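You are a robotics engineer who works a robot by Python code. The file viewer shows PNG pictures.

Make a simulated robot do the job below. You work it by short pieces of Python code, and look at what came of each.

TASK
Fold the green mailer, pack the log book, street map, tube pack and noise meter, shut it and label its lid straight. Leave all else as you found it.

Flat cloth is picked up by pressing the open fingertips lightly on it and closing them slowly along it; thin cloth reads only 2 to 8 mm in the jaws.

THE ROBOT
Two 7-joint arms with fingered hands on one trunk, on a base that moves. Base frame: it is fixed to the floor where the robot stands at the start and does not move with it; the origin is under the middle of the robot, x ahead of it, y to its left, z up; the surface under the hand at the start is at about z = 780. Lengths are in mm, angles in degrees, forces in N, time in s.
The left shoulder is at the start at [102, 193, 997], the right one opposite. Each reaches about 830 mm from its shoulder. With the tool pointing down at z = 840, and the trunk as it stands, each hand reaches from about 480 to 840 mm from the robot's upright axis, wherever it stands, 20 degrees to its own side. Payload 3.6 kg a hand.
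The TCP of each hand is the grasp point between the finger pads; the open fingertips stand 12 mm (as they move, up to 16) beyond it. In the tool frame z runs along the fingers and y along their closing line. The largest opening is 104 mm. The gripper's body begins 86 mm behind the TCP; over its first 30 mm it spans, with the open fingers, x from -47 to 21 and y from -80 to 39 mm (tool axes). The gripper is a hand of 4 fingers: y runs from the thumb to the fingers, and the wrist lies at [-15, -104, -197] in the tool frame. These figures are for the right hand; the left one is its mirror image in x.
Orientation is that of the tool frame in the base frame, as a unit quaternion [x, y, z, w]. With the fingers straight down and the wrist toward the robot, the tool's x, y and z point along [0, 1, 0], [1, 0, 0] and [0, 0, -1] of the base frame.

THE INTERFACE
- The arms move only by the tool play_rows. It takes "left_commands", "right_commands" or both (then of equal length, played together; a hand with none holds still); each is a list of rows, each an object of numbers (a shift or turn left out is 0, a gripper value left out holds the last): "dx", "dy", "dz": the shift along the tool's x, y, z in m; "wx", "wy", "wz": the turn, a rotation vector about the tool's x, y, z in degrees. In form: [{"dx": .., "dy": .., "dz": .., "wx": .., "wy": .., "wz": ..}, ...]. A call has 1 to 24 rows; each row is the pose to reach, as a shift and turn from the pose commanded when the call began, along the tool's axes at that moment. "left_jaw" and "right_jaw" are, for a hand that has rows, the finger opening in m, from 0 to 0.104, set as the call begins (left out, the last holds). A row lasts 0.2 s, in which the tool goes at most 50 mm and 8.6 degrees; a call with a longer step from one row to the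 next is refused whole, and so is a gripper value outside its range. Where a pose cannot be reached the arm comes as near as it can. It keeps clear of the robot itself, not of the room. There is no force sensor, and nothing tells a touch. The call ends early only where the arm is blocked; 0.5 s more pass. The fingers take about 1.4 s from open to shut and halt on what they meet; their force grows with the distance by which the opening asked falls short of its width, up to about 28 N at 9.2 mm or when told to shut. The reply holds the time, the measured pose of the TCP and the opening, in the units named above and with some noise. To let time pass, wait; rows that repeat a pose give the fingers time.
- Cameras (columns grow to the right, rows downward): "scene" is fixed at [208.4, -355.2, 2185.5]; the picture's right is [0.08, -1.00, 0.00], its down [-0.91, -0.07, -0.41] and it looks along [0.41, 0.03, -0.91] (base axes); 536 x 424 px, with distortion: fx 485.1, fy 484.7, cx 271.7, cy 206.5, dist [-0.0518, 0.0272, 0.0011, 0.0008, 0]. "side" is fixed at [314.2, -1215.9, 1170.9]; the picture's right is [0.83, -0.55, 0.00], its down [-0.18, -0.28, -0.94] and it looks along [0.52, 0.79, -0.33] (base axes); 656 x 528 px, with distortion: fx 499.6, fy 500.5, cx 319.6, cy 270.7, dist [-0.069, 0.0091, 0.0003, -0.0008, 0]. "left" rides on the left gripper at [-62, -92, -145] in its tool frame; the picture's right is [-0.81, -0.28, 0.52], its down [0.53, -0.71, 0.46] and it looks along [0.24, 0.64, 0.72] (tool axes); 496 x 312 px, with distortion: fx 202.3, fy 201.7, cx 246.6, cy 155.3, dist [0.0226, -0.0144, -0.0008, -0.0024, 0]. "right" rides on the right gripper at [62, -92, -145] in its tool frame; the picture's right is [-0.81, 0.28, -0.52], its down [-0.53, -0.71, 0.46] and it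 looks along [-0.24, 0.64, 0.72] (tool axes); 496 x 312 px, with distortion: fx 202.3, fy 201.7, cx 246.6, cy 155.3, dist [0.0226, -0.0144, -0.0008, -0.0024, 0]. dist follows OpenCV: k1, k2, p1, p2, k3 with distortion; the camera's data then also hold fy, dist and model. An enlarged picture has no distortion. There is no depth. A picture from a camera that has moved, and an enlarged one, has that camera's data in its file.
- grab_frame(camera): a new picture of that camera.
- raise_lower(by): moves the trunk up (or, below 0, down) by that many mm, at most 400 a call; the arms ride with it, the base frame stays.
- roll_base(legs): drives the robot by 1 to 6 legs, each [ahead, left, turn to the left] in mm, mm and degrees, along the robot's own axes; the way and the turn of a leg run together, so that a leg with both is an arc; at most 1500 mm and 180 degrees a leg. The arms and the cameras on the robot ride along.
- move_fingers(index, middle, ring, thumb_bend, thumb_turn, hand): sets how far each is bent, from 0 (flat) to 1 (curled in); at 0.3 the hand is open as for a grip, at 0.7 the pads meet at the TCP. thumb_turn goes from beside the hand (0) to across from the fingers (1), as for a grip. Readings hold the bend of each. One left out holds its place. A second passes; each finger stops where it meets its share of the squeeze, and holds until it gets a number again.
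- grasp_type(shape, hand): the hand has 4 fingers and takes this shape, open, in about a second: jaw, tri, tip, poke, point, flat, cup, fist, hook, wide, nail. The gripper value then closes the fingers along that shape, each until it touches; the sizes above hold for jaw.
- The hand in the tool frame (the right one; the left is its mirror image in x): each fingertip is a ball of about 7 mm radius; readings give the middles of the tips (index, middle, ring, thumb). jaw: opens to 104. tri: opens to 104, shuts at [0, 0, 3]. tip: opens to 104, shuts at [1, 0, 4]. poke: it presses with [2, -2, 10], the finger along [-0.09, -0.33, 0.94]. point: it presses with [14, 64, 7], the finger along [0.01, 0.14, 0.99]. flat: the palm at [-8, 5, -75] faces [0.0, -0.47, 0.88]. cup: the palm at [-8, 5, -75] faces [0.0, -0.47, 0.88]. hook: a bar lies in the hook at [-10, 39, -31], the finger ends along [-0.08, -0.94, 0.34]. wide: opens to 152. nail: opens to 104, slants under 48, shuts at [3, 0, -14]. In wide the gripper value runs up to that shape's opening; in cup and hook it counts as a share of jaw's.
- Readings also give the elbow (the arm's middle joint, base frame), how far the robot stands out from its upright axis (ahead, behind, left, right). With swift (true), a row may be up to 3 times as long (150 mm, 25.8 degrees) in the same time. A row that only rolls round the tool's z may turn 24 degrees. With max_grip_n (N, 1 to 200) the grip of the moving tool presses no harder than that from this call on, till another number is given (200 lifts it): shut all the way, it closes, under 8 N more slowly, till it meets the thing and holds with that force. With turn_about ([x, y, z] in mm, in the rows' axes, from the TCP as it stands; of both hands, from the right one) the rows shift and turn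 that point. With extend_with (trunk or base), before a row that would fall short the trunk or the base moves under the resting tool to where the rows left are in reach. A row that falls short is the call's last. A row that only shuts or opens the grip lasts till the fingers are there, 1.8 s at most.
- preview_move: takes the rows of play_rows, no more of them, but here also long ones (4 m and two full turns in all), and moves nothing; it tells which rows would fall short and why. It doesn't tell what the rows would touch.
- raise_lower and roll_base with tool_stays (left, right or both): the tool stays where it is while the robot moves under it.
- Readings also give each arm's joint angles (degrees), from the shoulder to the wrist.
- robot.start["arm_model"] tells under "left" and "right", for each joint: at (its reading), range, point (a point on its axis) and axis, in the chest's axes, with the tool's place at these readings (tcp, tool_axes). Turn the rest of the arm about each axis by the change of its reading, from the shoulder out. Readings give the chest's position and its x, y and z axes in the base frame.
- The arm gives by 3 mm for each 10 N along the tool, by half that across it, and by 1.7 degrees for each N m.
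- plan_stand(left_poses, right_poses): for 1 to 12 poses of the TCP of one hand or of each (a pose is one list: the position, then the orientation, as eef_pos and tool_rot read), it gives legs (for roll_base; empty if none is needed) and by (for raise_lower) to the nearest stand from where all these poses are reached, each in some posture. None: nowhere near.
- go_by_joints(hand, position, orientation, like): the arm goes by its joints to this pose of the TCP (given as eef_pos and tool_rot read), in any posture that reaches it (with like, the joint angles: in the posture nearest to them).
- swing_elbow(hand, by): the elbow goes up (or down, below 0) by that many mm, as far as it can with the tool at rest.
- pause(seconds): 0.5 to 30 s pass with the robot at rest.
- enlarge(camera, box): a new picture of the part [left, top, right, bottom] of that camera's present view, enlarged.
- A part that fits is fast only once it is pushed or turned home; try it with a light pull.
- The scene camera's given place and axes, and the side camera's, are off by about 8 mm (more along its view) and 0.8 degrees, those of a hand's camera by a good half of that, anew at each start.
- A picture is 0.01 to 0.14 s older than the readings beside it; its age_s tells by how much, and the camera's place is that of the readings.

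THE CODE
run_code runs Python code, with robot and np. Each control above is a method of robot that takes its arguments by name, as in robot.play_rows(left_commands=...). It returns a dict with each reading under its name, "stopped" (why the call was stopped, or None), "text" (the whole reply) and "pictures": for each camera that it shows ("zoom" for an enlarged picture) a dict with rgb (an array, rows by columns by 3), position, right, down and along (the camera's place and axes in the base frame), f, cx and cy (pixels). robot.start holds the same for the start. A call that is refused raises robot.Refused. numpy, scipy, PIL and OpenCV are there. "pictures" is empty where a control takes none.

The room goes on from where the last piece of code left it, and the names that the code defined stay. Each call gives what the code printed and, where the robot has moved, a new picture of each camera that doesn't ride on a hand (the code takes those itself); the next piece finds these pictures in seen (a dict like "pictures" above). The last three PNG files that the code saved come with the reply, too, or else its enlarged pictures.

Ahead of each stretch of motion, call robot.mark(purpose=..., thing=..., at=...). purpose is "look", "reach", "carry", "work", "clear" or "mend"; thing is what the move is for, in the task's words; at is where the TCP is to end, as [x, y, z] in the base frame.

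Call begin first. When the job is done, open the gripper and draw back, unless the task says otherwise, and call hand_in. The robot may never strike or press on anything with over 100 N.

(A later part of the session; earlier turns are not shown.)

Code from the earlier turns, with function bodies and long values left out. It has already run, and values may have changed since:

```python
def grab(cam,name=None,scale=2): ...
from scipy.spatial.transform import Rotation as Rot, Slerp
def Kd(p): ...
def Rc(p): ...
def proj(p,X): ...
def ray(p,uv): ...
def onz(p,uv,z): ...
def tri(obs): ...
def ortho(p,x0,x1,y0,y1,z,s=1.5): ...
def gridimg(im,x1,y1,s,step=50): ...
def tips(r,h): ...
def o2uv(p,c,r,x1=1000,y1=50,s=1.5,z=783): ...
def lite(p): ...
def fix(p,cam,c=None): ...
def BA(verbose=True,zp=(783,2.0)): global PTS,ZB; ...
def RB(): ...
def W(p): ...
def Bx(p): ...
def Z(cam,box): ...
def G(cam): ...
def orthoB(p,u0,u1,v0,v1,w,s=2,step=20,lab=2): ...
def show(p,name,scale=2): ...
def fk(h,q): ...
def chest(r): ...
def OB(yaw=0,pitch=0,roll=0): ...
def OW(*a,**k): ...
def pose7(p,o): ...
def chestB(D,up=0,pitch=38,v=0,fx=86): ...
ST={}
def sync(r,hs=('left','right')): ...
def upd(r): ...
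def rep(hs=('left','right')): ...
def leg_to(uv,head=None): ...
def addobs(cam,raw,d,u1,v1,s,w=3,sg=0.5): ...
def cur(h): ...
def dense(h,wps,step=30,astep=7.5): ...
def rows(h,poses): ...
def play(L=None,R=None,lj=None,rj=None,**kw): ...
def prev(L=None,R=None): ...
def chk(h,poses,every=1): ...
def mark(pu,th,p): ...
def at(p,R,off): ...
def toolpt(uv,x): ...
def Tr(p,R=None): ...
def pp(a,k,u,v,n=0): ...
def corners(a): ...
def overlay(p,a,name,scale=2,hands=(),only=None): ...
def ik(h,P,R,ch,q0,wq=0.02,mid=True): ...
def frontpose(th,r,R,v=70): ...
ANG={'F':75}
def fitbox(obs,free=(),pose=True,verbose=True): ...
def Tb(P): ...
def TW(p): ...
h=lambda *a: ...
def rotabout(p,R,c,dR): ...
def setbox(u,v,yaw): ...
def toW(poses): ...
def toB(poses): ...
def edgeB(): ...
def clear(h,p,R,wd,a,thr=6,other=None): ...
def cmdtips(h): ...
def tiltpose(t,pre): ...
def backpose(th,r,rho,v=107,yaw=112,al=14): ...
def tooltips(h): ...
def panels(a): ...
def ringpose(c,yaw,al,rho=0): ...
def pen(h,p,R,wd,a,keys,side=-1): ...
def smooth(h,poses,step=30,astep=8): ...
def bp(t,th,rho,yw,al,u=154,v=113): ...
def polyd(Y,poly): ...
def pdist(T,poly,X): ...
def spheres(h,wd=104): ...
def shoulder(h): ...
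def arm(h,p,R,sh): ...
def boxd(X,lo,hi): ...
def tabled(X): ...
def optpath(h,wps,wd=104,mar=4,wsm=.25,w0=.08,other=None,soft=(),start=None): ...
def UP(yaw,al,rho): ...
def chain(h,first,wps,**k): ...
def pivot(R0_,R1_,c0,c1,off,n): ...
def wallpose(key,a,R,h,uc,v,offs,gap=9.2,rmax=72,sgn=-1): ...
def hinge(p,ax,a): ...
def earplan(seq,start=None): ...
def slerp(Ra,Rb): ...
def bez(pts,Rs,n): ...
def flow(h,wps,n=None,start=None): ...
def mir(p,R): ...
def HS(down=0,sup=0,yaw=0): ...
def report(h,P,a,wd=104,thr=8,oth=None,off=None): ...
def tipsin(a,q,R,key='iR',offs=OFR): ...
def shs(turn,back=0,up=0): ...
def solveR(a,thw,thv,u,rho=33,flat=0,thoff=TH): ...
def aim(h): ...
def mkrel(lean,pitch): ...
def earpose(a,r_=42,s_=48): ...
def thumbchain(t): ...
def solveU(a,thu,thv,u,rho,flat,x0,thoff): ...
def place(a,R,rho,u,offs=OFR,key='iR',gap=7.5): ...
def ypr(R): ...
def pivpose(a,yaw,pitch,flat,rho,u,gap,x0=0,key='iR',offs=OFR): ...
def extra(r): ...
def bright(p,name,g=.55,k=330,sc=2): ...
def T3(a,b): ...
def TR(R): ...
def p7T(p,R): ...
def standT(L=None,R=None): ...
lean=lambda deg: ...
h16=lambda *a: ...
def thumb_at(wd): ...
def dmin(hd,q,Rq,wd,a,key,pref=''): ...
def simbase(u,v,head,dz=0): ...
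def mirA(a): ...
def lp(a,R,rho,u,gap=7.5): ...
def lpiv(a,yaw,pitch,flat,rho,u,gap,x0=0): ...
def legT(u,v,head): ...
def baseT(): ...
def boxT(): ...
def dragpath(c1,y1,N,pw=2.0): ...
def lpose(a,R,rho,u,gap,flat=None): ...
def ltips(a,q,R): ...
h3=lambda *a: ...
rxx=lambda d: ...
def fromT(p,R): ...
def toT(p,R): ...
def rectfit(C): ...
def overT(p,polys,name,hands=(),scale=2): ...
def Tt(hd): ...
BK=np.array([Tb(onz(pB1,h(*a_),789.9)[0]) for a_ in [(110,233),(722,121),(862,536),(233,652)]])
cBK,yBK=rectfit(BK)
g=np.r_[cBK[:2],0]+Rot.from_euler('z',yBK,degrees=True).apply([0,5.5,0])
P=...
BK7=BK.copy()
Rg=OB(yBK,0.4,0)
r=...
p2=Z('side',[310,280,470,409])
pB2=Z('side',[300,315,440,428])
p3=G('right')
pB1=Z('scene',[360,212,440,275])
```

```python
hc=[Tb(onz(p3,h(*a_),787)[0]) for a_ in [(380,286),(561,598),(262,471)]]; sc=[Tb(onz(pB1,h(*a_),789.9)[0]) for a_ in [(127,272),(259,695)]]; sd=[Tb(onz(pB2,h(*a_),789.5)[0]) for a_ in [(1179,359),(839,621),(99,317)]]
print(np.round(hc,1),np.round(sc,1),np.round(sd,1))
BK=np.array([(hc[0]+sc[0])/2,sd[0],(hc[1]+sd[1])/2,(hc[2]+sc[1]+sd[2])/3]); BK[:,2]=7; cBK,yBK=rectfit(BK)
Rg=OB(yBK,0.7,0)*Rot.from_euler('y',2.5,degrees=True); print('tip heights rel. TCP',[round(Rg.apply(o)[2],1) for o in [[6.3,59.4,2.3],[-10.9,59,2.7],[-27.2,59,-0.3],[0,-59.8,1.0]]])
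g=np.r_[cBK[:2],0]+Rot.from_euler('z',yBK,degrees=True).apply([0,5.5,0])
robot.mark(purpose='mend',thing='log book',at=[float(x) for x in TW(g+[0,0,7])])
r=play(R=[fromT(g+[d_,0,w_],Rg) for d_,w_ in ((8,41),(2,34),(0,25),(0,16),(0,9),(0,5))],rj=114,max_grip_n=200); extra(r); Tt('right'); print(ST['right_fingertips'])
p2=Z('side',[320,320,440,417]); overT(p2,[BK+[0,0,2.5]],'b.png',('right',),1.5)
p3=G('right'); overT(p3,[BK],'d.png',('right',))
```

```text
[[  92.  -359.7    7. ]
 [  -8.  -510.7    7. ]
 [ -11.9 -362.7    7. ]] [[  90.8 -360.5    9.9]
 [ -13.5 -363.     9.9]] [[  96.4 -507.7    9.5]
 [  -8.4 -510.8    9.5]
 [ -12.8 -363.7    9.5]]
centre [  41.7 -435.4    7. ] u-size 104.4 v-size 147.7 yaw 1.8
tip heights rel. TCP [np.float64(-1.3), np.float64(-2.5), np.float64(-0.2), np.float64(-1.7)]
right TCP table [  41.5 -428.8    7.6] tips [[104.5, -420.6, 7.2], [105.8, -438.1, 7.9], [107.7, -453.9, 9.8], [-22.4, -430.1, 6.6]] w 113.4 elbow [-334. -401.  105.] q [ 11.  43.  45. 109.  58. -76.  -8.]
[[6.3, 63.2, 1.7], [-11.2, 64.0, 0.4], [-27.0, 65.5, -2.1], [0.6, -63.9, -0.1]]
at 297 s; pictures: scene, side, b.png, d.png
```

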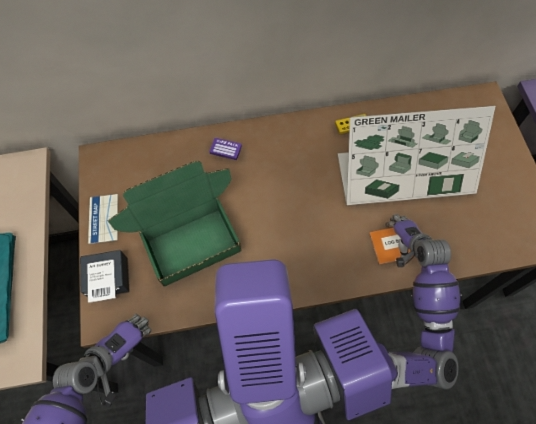

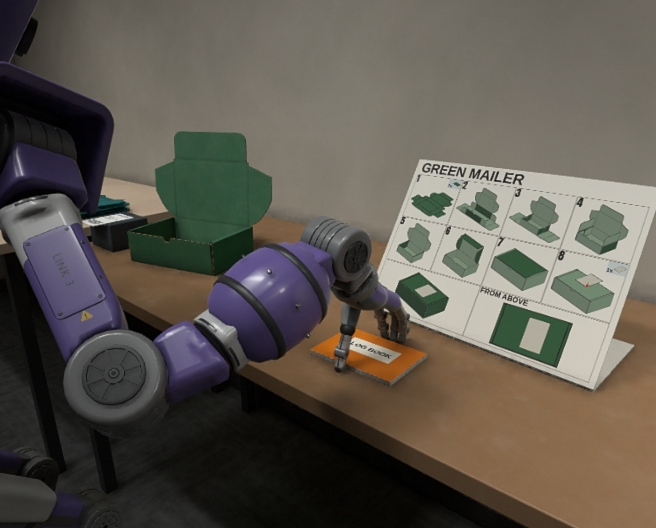

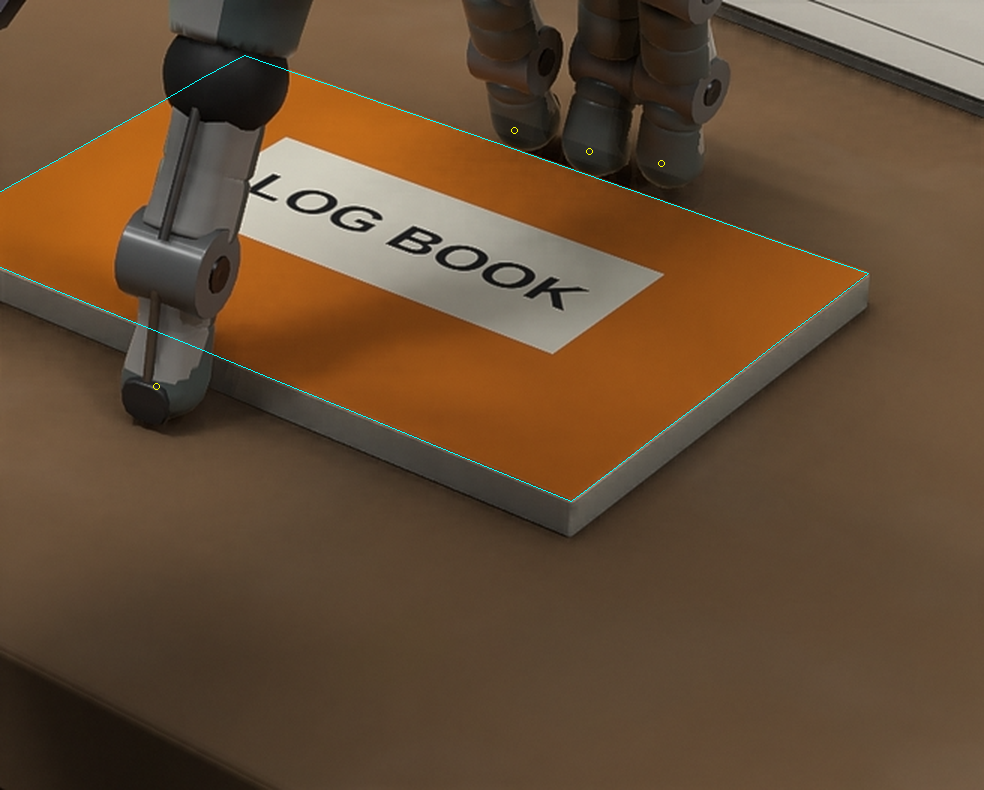

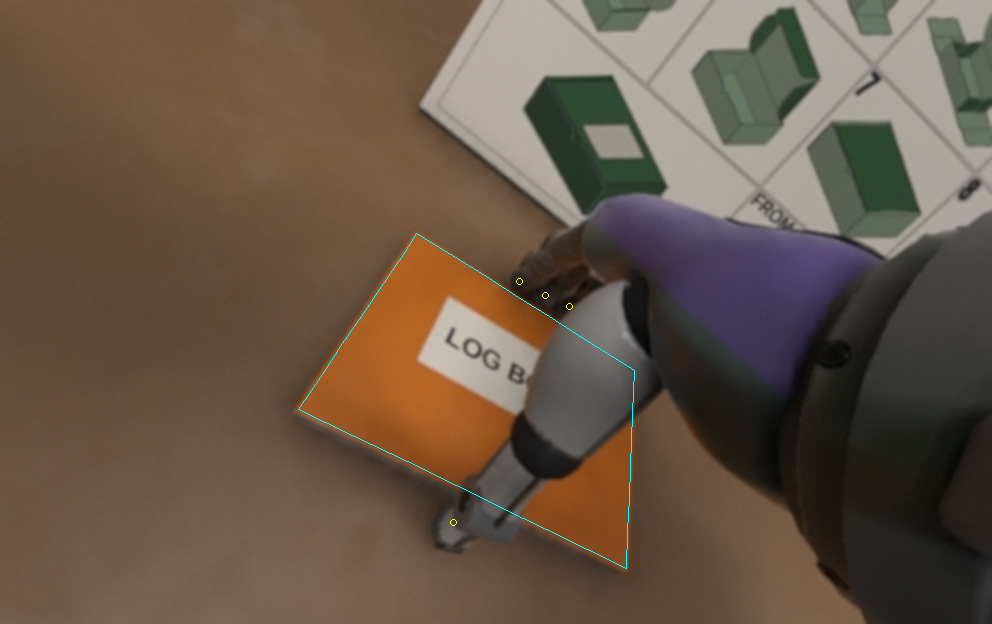

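```python
q=fromT(g+[0,0,5],Rg)
r=play(R=[q,q,q],rj=60); extra(r); Tt('right'); print(ST['right_fingertips'],ST['right_bend'])
p2=Z('side',[320,320,440,417]); overT(p2,[BK+[0,0,2.5]],'b.png',('right',),1.5)
p3=G('right'); overT(p3,[BK],'d.png',('right',))
r=upd(robot.grab_frame(camera='right')); Tt('right')
```

```text
right TCP table [  43.5 -429.1    8.7] tips [[104.1, -420.3, 8.9], [96.1, -439.4, 7.0], [100.2, -454.2, 9.3], [-20.9, -430.3, 8.1]] w 102.5 elbow [-336. -399.  107.] q [ 11.  42.  45. 110.  58. -75.  -8.]
[[6.8, 60.8, 1.8], [-12.0, 52.2, 2.7], [-26.9, 55.9, 0.0], [1.0, -64.4, -1.2]] [0.29, 0.36, 0.33, 0.37, 0.98]
right TCP table [  43.5 -429.1    8.7] tips [[104.1, -420.3, 8.9], [96.1, -439.4, 7.0], [100.2, -454.2, 9.3], [-20.9, -430.3, 8.1]] w 102.5 elbow [-336. -399.  107.] q [ 11.  42.  45. 110.  58. -75.  -8.]
at 298 s; pictures: scene, side, b.png, d.png
```

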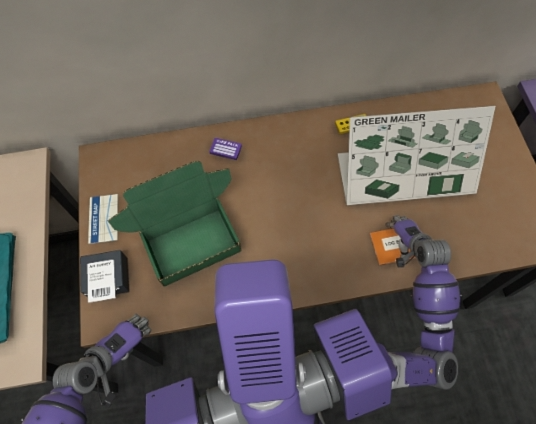

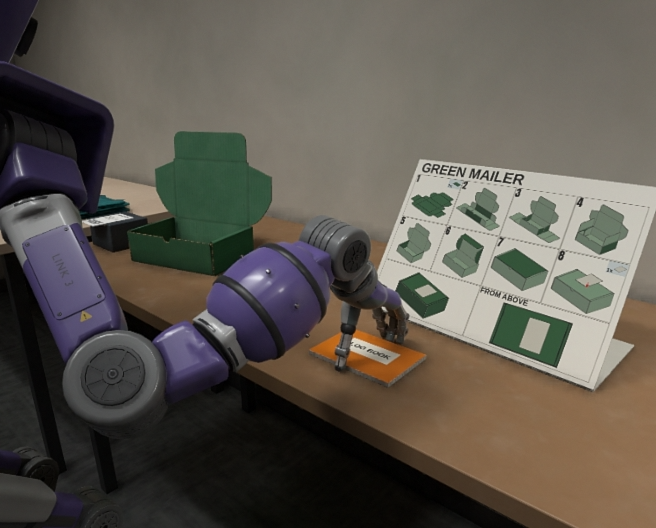

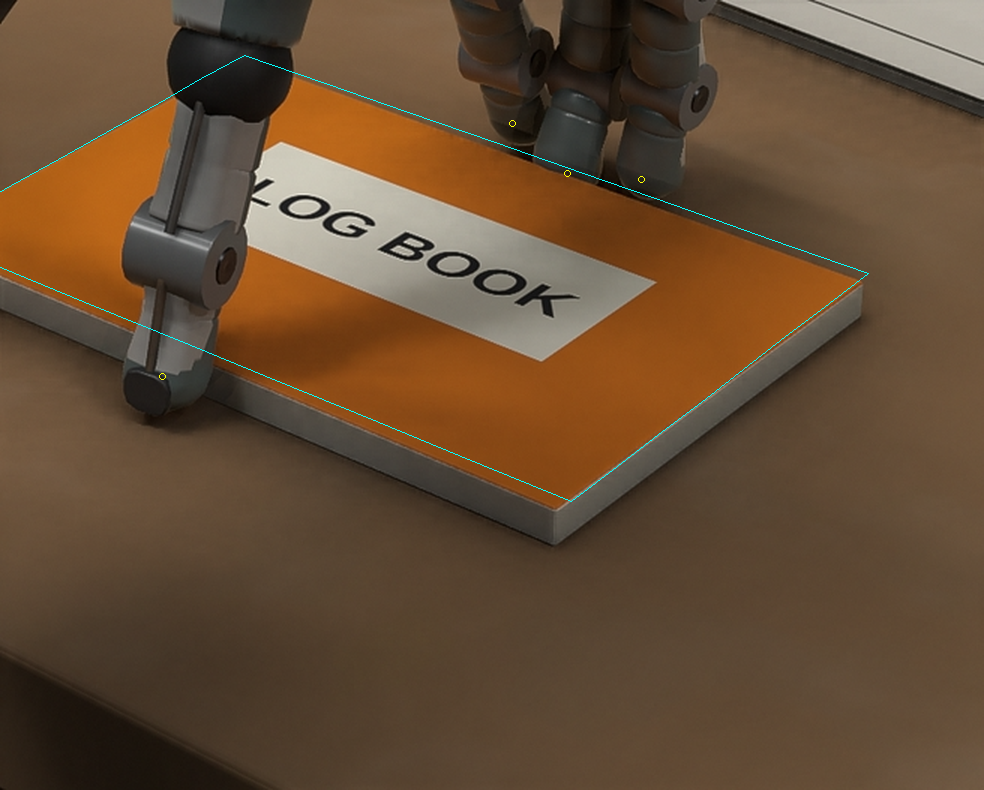

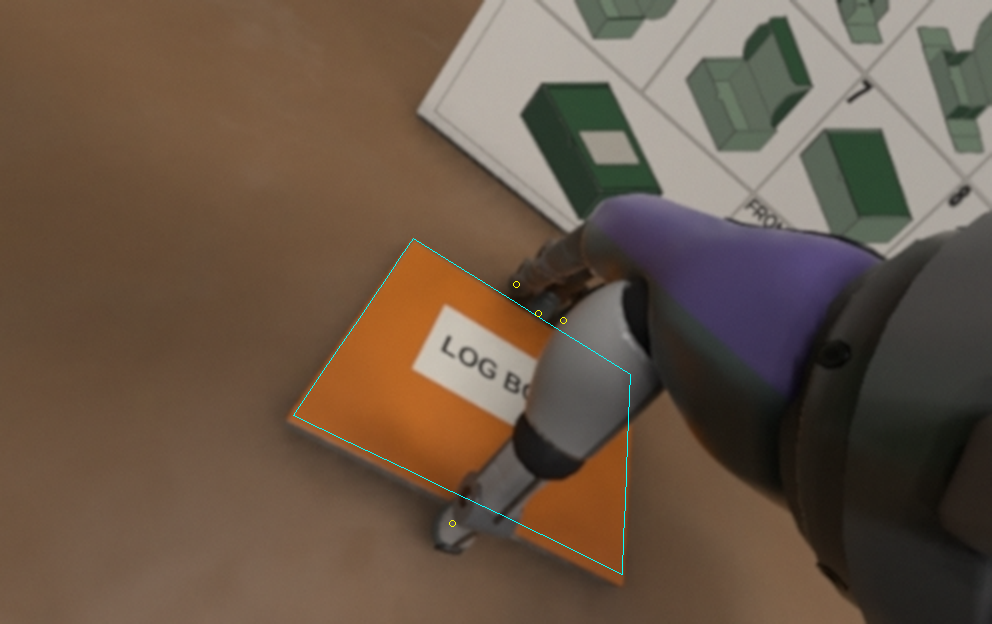

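```python
r=play(R=[fromT(g+[1.5,0,w_],Rg) for w_ in (6,7,8,9.5,11.5,14)]); extra(r); Tt('right'); print(ST['right_fingertips'],ST['right_bend'])
p2=Z('side',[320,320,440,417]); overT(p2,[BK+[0,0,2.5]],'b.png',('right',),1.5)
p3=G('right'); overT(p3,[BK],'d.png',('right',))
```

```text
right TCP table [  41.2 -428.4   22.1] tips [[71.8, -422.5, 15.8], [77.5, -438.2, 19.1], [86.6, -454.5, 20.4], [17.7, -427.9, 16.1]] w 22.6 elbow [-328. -407.  114.] q [ 11.  45.  45. 110.  59. -78.  -6.]
[[4.8, 30.8, 6.4], [-10.9, 36.0, 2.5], [-27.5, 44.6, 0.6], [1.0, -23.5, 6.1]] [0.49, 0.48, 0.41, 0.66, 1.0]
at 300 s; pictures: scene, side, b.png, d.png
```

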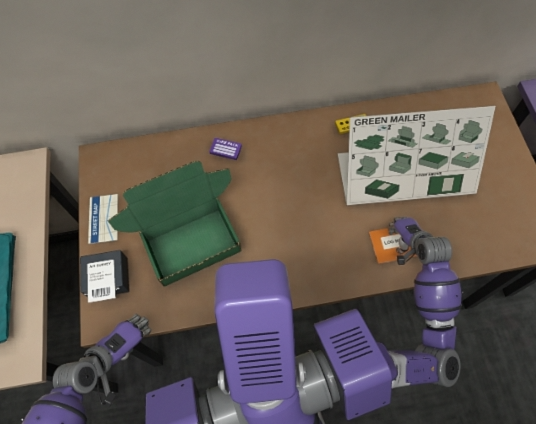

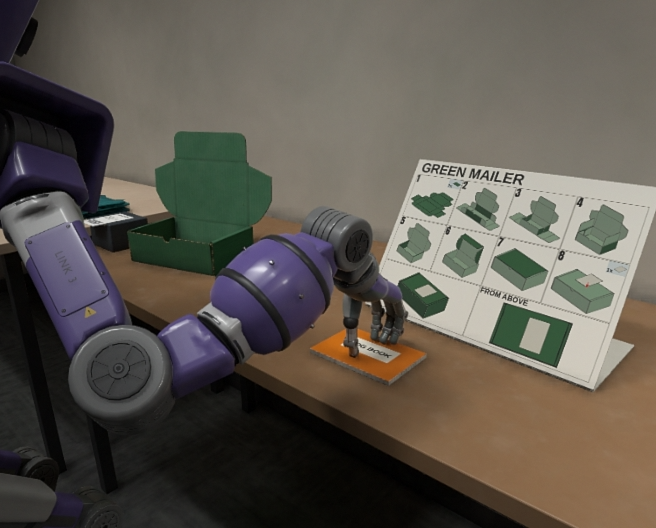

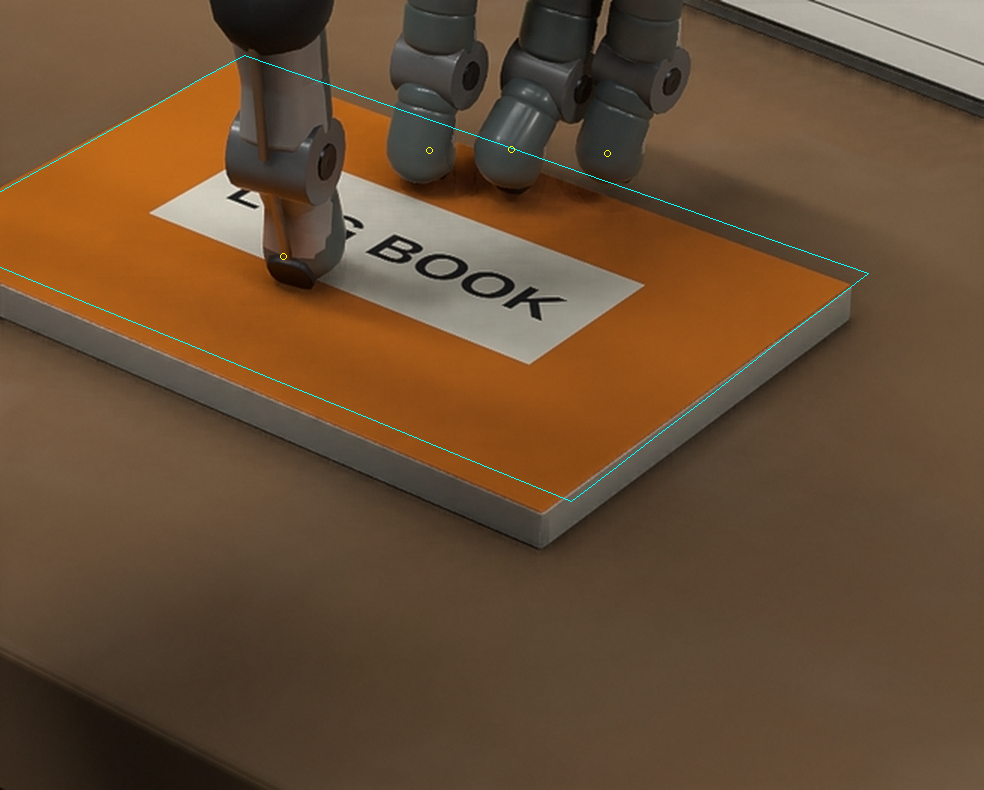

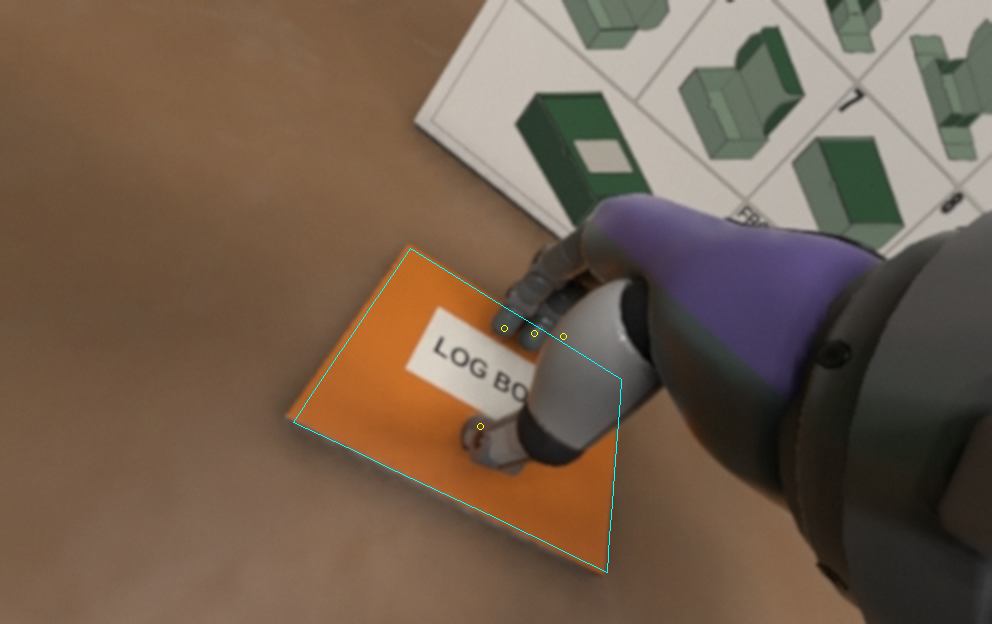

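```python
r=upd(robot.grab_frame(camera='right')); Tt('right'); print(ST['right_shape'],ST['right_fingertips'],toT(*cur('right'))[0].round(1))
pB2=Z('side',[300,315,440,428]); show(pB2,'b.png')
pB1=Z('scene',[360,212,440,275]); show(pB1,'a.png')
pE=Z('side',[215,330,415,491]); show(pE,'d.png')
```

```text
right TCP table [  41.2 -428.4   22.1] tips [[71.8, -422.5, 15.8], [77.5, -438.2, 19.1], [86.6, -454.5, 20.4], [17.7, -427.9, 16.1]] w 22.6 elbow [-328. -407.  114.] q [ 11.  45.  45. 110.  59. -78.  -6.]
wide [[4.8, 30.8, 6.4], [-10.9, 36.0, 2.5], [-27.5, 44.6, 0.6], [1.0, -23.5, 6.1]] [  43.1 -429.9   14. ]
at 300 s; pictures: b.png, a.png, d.png
```

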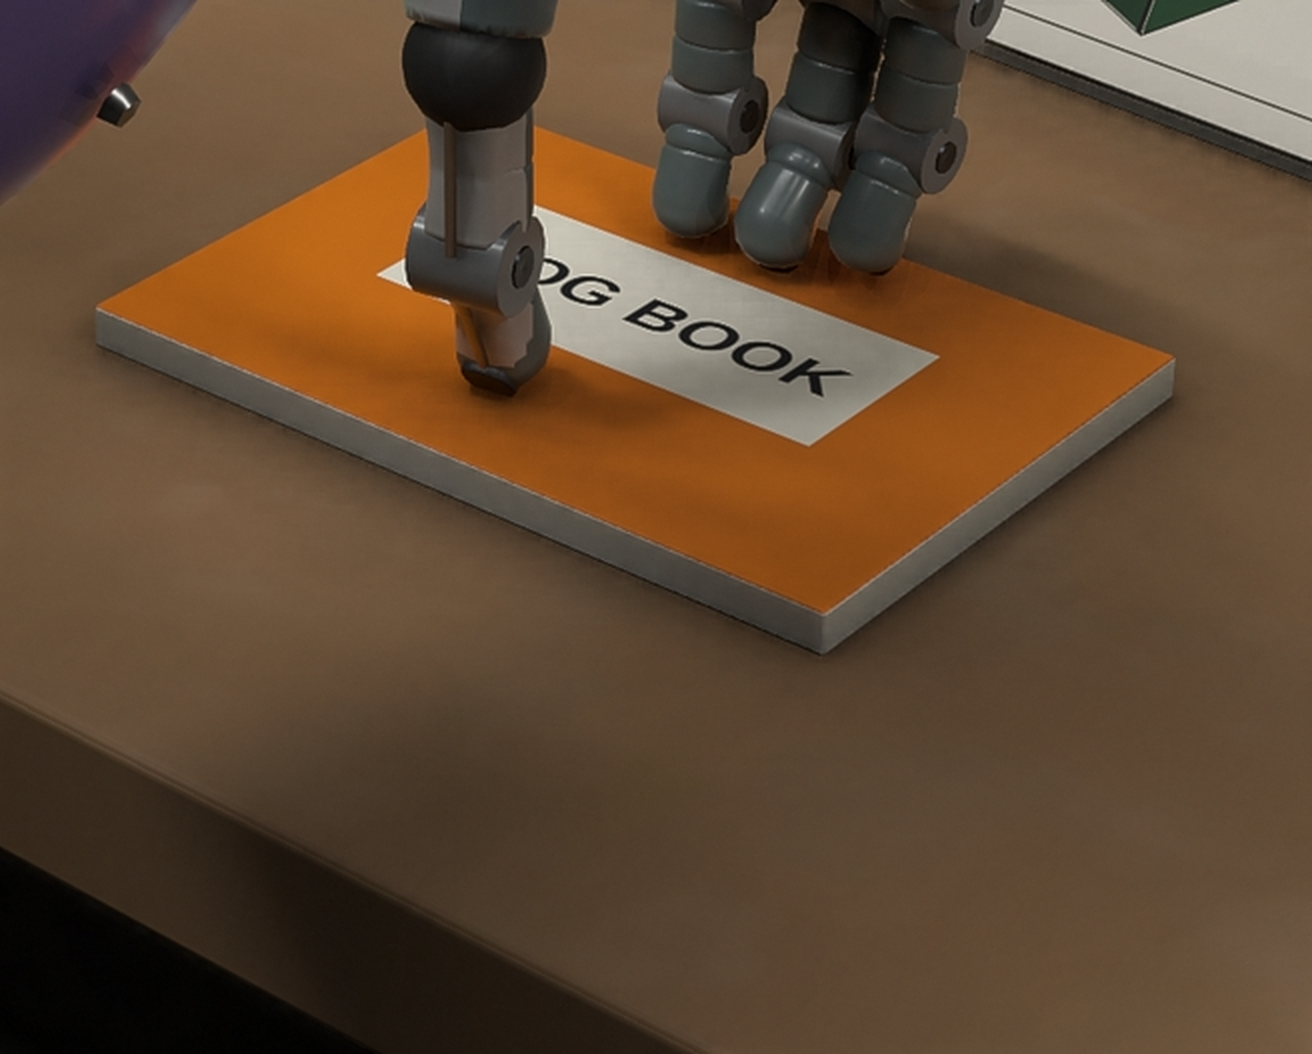

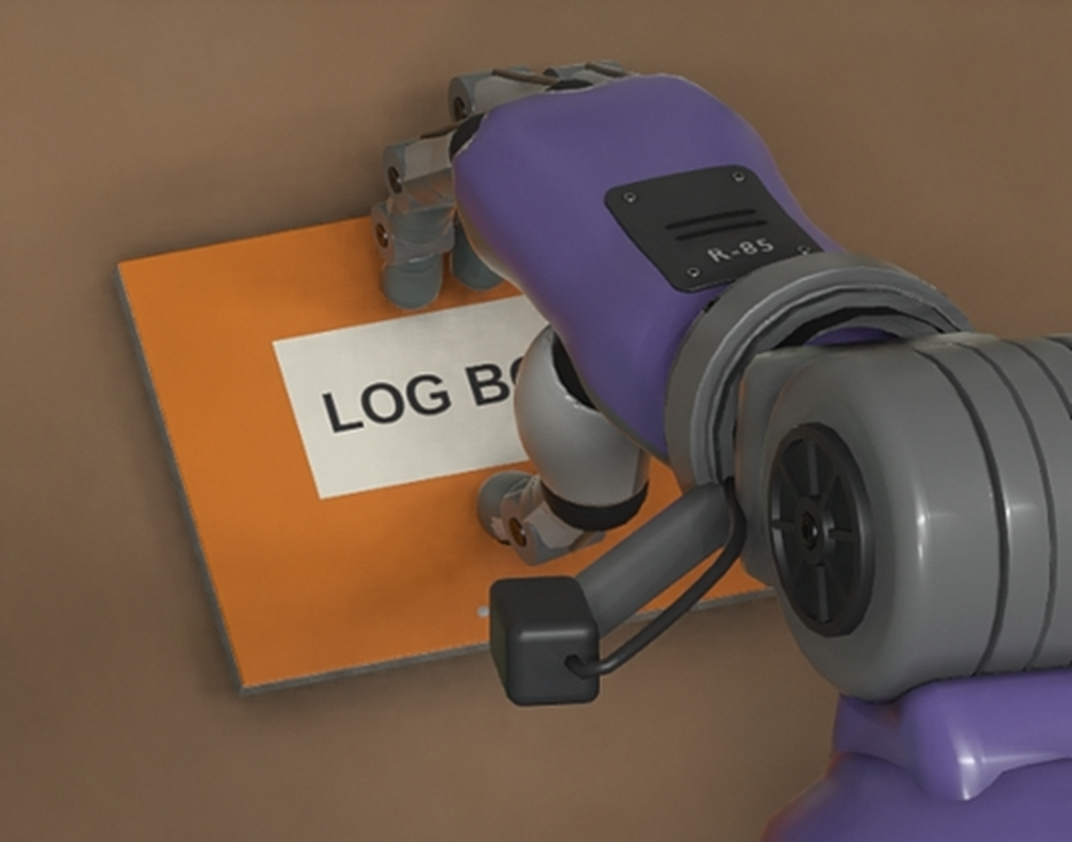

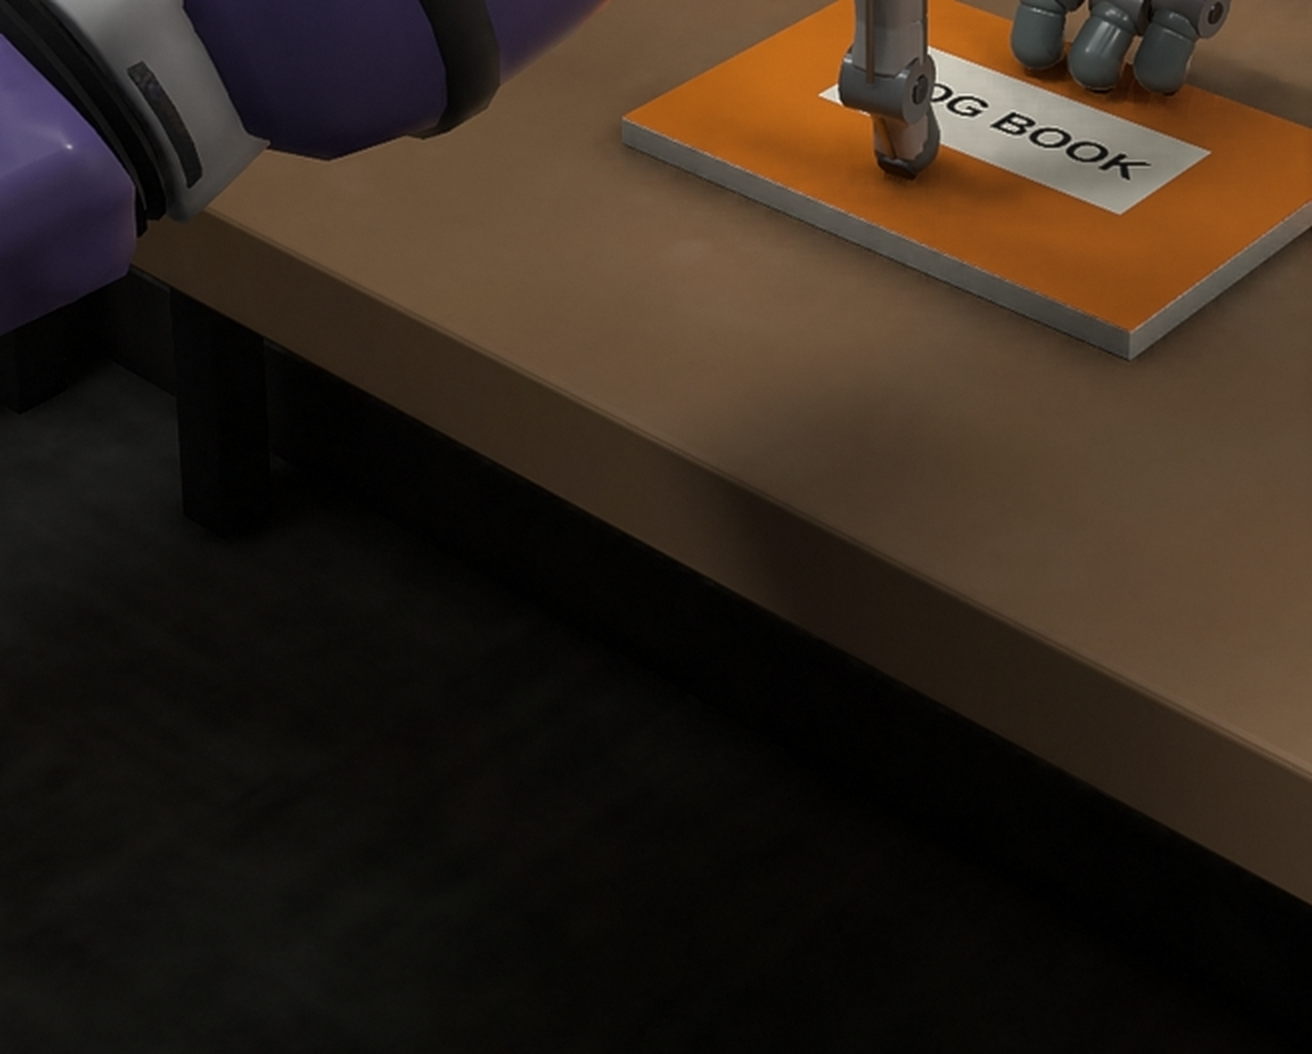

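```python
sc=[Tb(onz(pB1,h(*a_),789.9)[0]) for a_ in [(119,264),(244,688)]]; sd=[Tb(onz(pB2,h(*a_),789.5)[0]) for a_ in [(1175,357),(824,614),(96,310)]]
BK=np.array([sc[0],sd[0],sd[1],(sc[1]+sd[2])/2]); BK[:,2]=7; cBK,yBK=rectfit(BK)
print('table edge',[Tb(onz(pE,h(*a_),782.5)[0]).round(1) for a_ in [(210,210),(700,462),(1312,768)]])
Rg=OB(0.5,0.5,0)*Rot.from_euler('y',2.5,degrees=True); v_=cBK[1]+10.5; u_=cBK[0]
P=[fromT([u_+1,v_-3,24],Rg),fromT([u_,v_-1,28],Rg),fromT([u_,v_,25],Rg),fromT([u_,v_,16],Rg),fromT([u_,v_,9],Rg),fromT([u_-2,v_,6.5],Rg)]+[fromT([x_,v_,6.5],Rg) for x_ in (u_-12,u_-32,u_-56,u_-80,u_-100,-73,-79)]
prev(R=P)
robot.mark(purpose='mend',thing='log book',at=[float(x) for x in TW([-79,v_,8])])
r=play(R=P,rj=117); extra(r); Tt('right'); print(ST['right_fingertips'])
BKp=np.array([[52,74],[52,-74],[-52,-74],[-52,74]])+[-73,cBK[1]]; BKp=np.c_[BKp,np.full(4,7)]
pB2=Z('side',[230,320,400,457]); overT(pB2,[BKp+[0,0,2.5]],'b.png',('right',),2)
p3=G('right'); overT(p3,[BKp],'d.png',('right',))
```

```text
centre [  42.5 -433.7    7. ] u-size 104.6 v-size 147.5 yaw 1.1
table edge [array([ -98.8, -310.4,    2.5]), array([ -98.5, -463.9,    2.5]), array([ -96.3, -607. ,    2.5])]
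every row is in reach
right fingertips at the last pose, as now bent (base frame): [[676.0, -679.0, 784.0], [677.0, -696.0, 785.0], [685.0, -710.0, 787.0], [605.0, -704.0, 786.0]]
right TCP table [ -80.5 -421.9    7.4] tips [[-15.3, -414.7, 9.1], [-13.6, -433.2, 7.6], [-13.6, -449.0, 10.8], [-146.3, -422.9, 8.5]] w 116.4 elbow [-437. -350.   98.] q [ -6.  26.  62. 126.  64. -79. -14.]
[[6.8, 65.3, -0.8], [-11.8, 66.9, 0.0], [-27.4, 66.8, -3.9], [-0.5, -65.8, -1.8]]
at 303 s; pictures: scene, side, b.png, d.png
```

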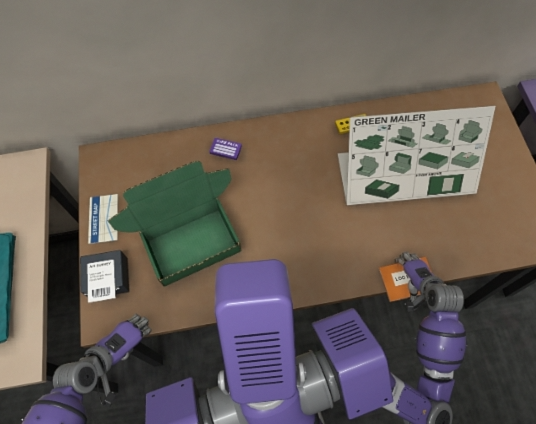

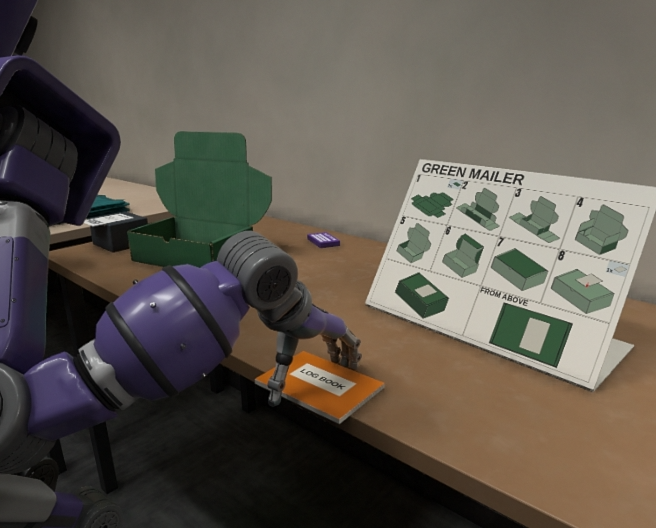

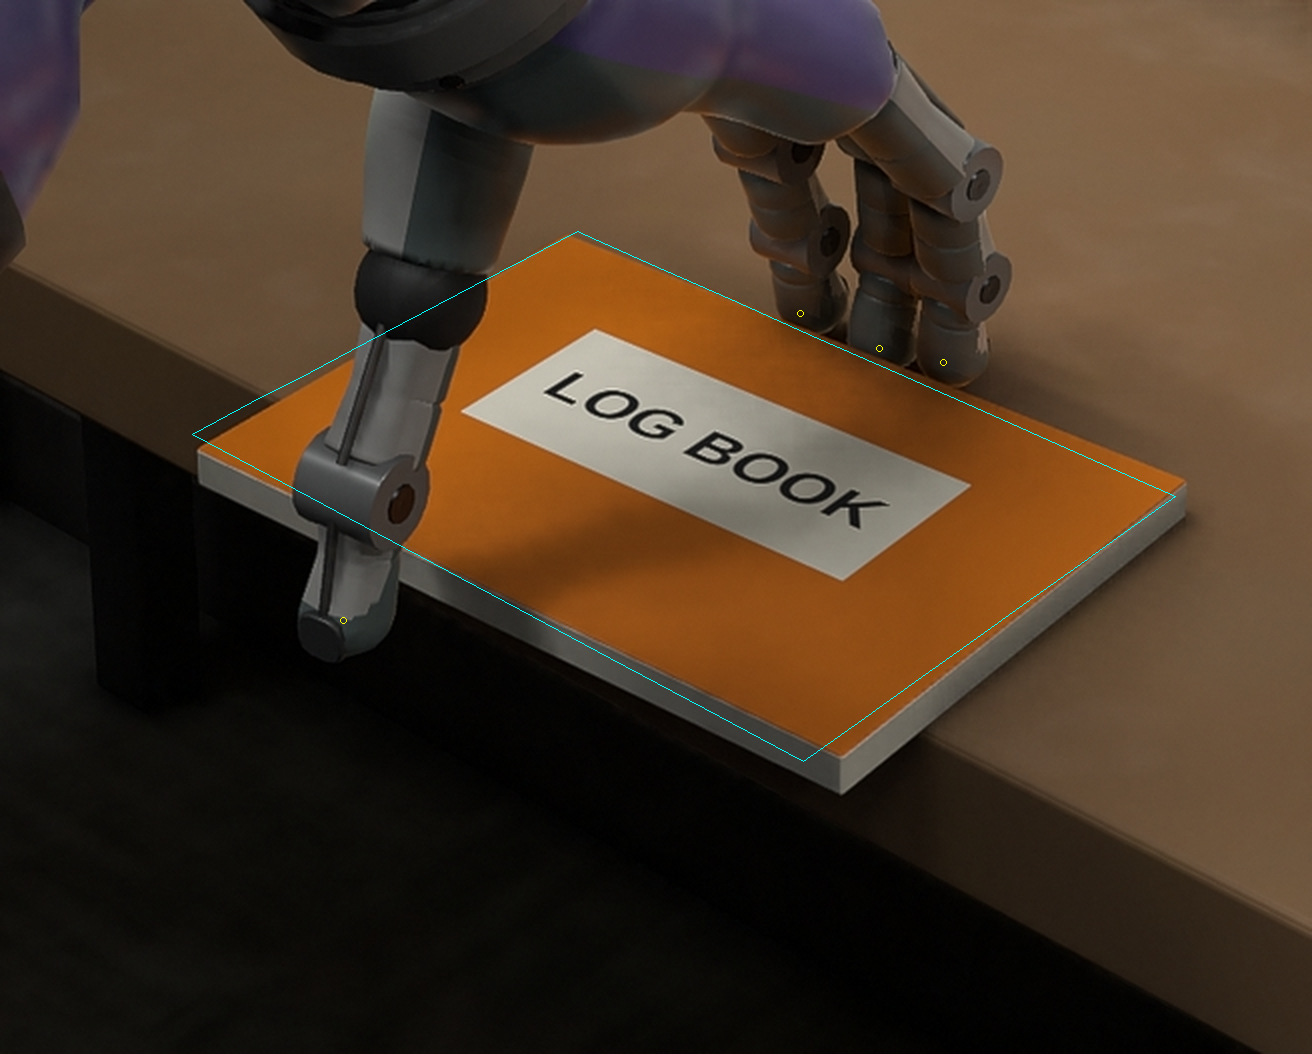

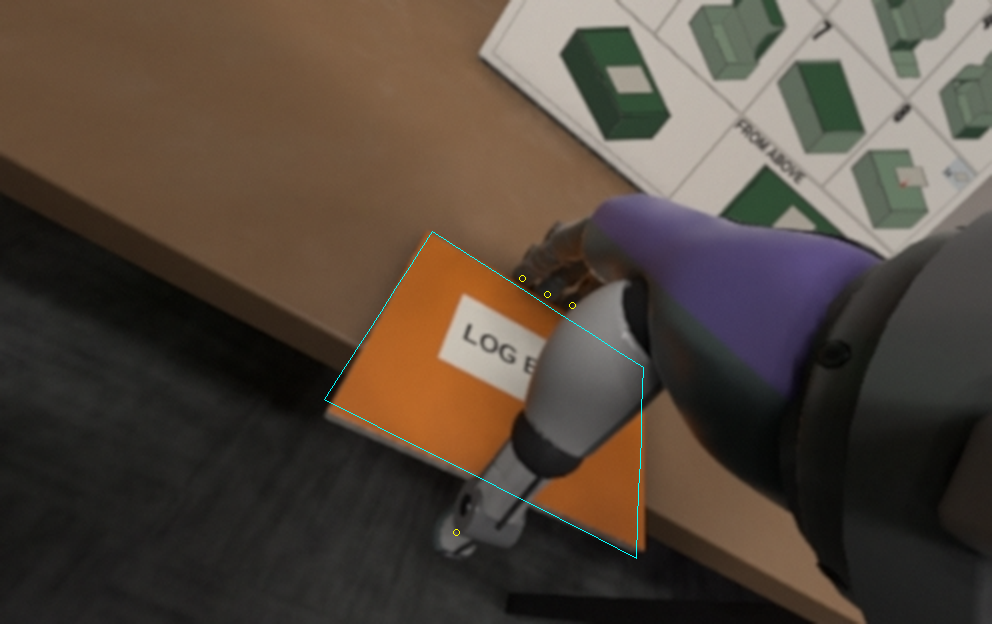

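```python
sd=[Tb(onz(pB2,h(*a_),789.5)[0]) for a_ in [(575,235),(1186,484),(842,757),(198,452)]]; hc=[Tb(onz(p3,h(*a_),787)[0]) for a_ in [(430,231),(646,548),(328,408)]]; print(np.round(sd,1),np.round(hc,1))
BK=np.array(sd); BK[:,2]=7; cBK,yBK=rectfit(BK); Rz_=Rot.from_euler('z',yBK,degrees=True)
fe=np.r_[cBK[:2],0]+Rz_.apply([-52.2,5,0]); print('front edge middle',fe.round(1))
def bp_(du,w_,pt): return fromT(fe+Rz_.apply([du,0,w_]),OB(yBK,pt,0))
P=[fromT([-80,v_,20],OB(1,4,0)),bp_(28,32,11),bp_(8,35,19),bp_(-6,31,27),bp_(-11,24,35),bp_(-12,17,43),bp_(-10,11,51),bp_(-5,6,59),bp_(4,4,66),bp_(11,3.5,71),bp_(14.5,3.5,72)]
for (q,Rq),wd in zip(P,[112,95,78,60,46,44,44,44,44,44,44]):
    pt,Rt=toT(q,Rq); print((pt+Rt.apply([0,-wd/2-7.5,3])).round(),(pt+Rt.apply([-11,wd/2+7.5,4])).round(),end=' | ')
report('right',P[-1:],ANG,wd=44,thr=10); prev(R=P)
robot.mark(purpose='reach',thing='log book',at=[float(x) for x in W(P[-1][0])])
r=play(R=P,rj=44); extra(r); Tt('right'); print(ST['right_fingertips'])
pB2=Z('side',[200,310,400,471]); overT(pB2,[BK+[0,0,2.5]],'b.png',('right',),1.6)
p3=G('right'); overT(p3,[BK],'d.png',('right',))
```

```text
[[ -22.3 -360.3    9.5]
 [ -16.3 -506.7    9.5]
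 [-119.9 -511.6    9.5]
 [-128.3 -365.2    9.5]] [[ -21.6 -358.5    7. ]
 [-119.  -513.2    7. ]
 [-127.1 -362.5    7. ]]
centre [ -71.7 -435.9    7. ] u-size 104.9 v-size 146.6 yaw 2.7
front edge middle [-124.1 -433.5    0. ]
[-143. -424.   13.] [ -16. -433.   20.] | [-149. -435.   19.] [ -41. -440.   39.] | [-159. -435.   17.] [ -70. -442.   46.] | [-162. -435.   11.] [ -94. -443.   44.] | [-158. -435.    4.] [-107. -444.   38.] | [-156. -435.   -5.] [-111. -444.   34.] | [-150. -435.  -14.] [-112. -444.   31.] | [-142. -434.  -21.] [-110. -444.   29.] | [-129. -434.  -24.] [-104. -443.   29.] | [-120. -433.  -25.] [ -99. -443.   30.] | [-116. -433.  -25.] [ -96. -443.   30.] | 0 [-409. -525.    4.] [-390. -540.   59.] D 455 q6 131 ballT 128 table/th0:8
every row is in reach
right fingertips at the last pose, as now bent (base frame): [[632.0, -700.0, 847.0], [638.0, -716.0, 848.0], [640.0, -733.0, 849.0], [594.0, -718.0, 723.0]]
right TCP table [-111.1 -433.7    4.4] tips [[-98.6, -427.3, 31.1], [-97.9, -444.1, 31.1], [-100.2, -459.5, 32.6], [-117.8, -435.4, -25.7]] w 42.8 elbow [-446. -204.   36.] q [   4.   -3.   70.   93.  140.  -70. -107.]
[[5.7, 29.4, 3.8], [-11.1, 29.3, 3.8], [-26.4, 29.8, 0.5], [-1.3, -30.7, 3.0]]
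at 306 s; pictures: scene, side, b.png, d.png
```

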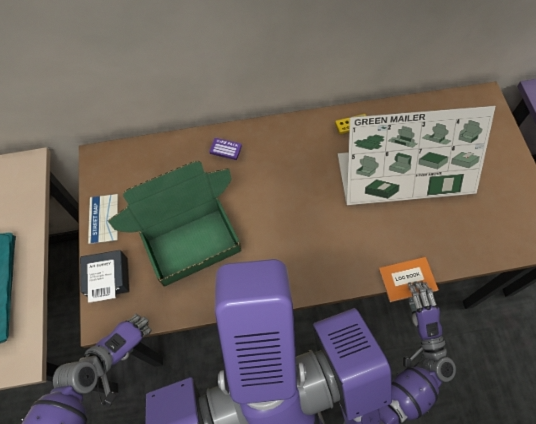

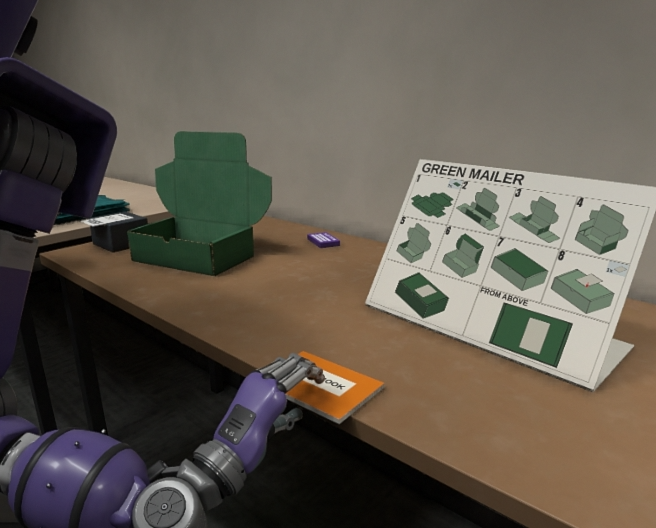

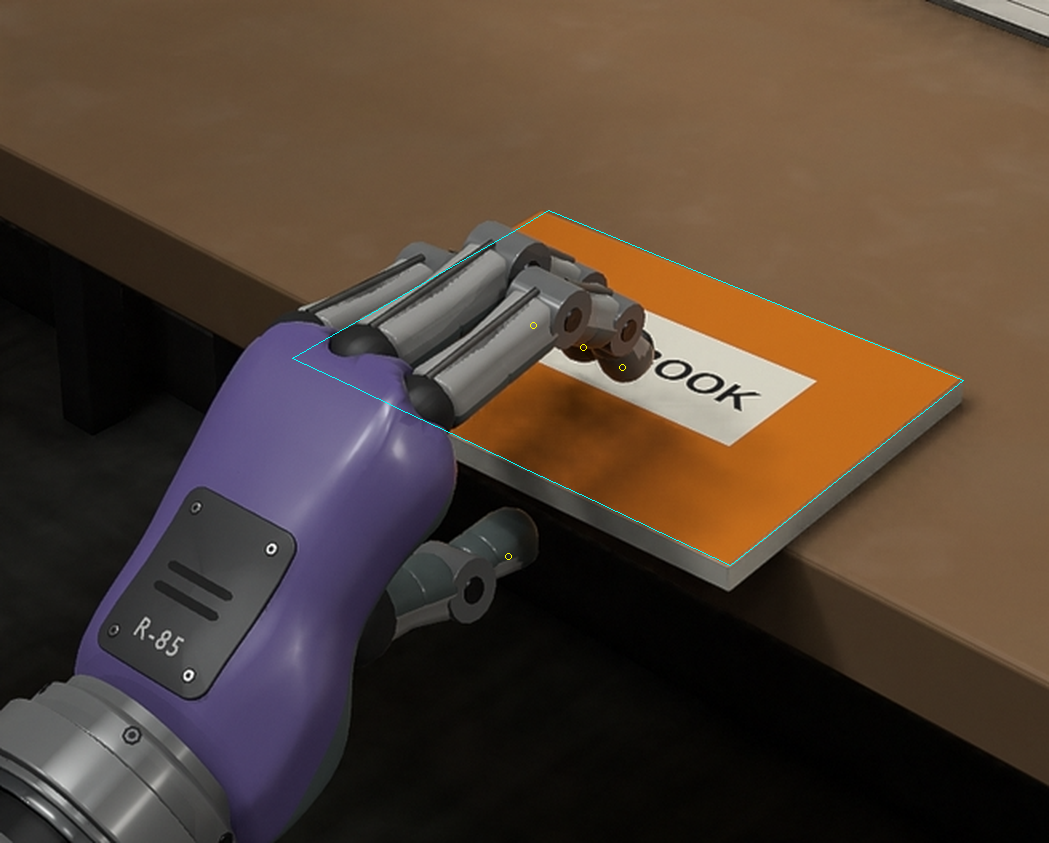

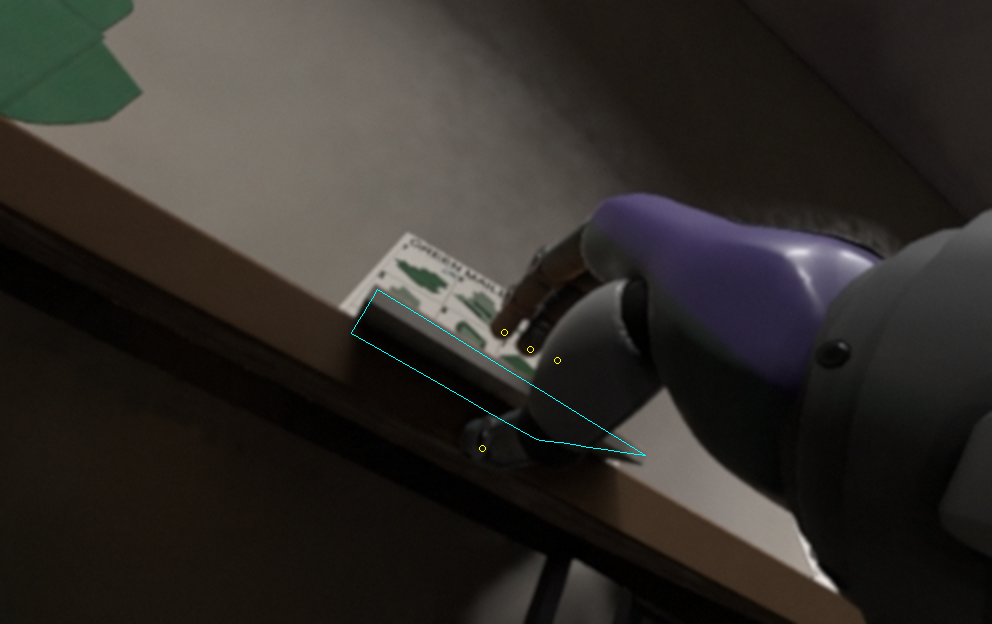

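```python
r=play(R=[bp_(15.5,3.2,72)],rj=0,max_grip_n=14); extra(r); Tt('right'); print(ST['right_fingertips'])
robot.mark(purpose='carry',thing='log book',at=[float(x) for x in W([-22,5,30])])
r=play(R=[bp_(15.5,3.2,72),bp_(16,10,72),bp_(17,26,71),bp_(19,50,68),bp_(22,80,62)]); extra(r); Tt('right'); print(ST['right_fingertips'])
pB2=Z('side',[200,270,400,431]); overT(pB2,[],'b.png',('right',),1.6)
pB1=Z('scene',[360,235,460,314]); overT(pB1,[],'a.png',('right',),2)
p3=G('right'); overT(p3,[],'d.png',('right',))
```

```text
right TCP table [-109.3 -433.4    5.1] tips [[-99.2, -427.2, 24.2], [-97.7, -443.3, 24.7], [-101.6, -460.0, 26.3], [-113.1, -433.8, -17.2]] w 30.8 elbow [-449. -205.   39.] q [   3.   -2.   69.   93.  141.  -69. -108.]
[[5.7, 21.4, 3.8], [-10.5, 22.1, 4.5], [-27.0, 22.1, -0.4], [-0.2, -22.4, 3.3]]
right TCP table [-102.6 -432.2   82.9] tips [[-95.0, -426.5, 87.9], [-97.2, -443.4, 87.1], [-99.9, -459.5, 85.4], [-105.0, -431.9, 72.9]] w 4.0 elbow [-509. -233.   83.] q [-10.   1.  68. 115. 138. -50. -91.]
[[5.4, 8.1, 4.5], [-11.4, 6.0, 2.3], [-27.3, 2.8, 0.0], [0.5, -9.9, 2.6]]
at 308 s; pictures: scene, side, b.png, a.png, d.png
```

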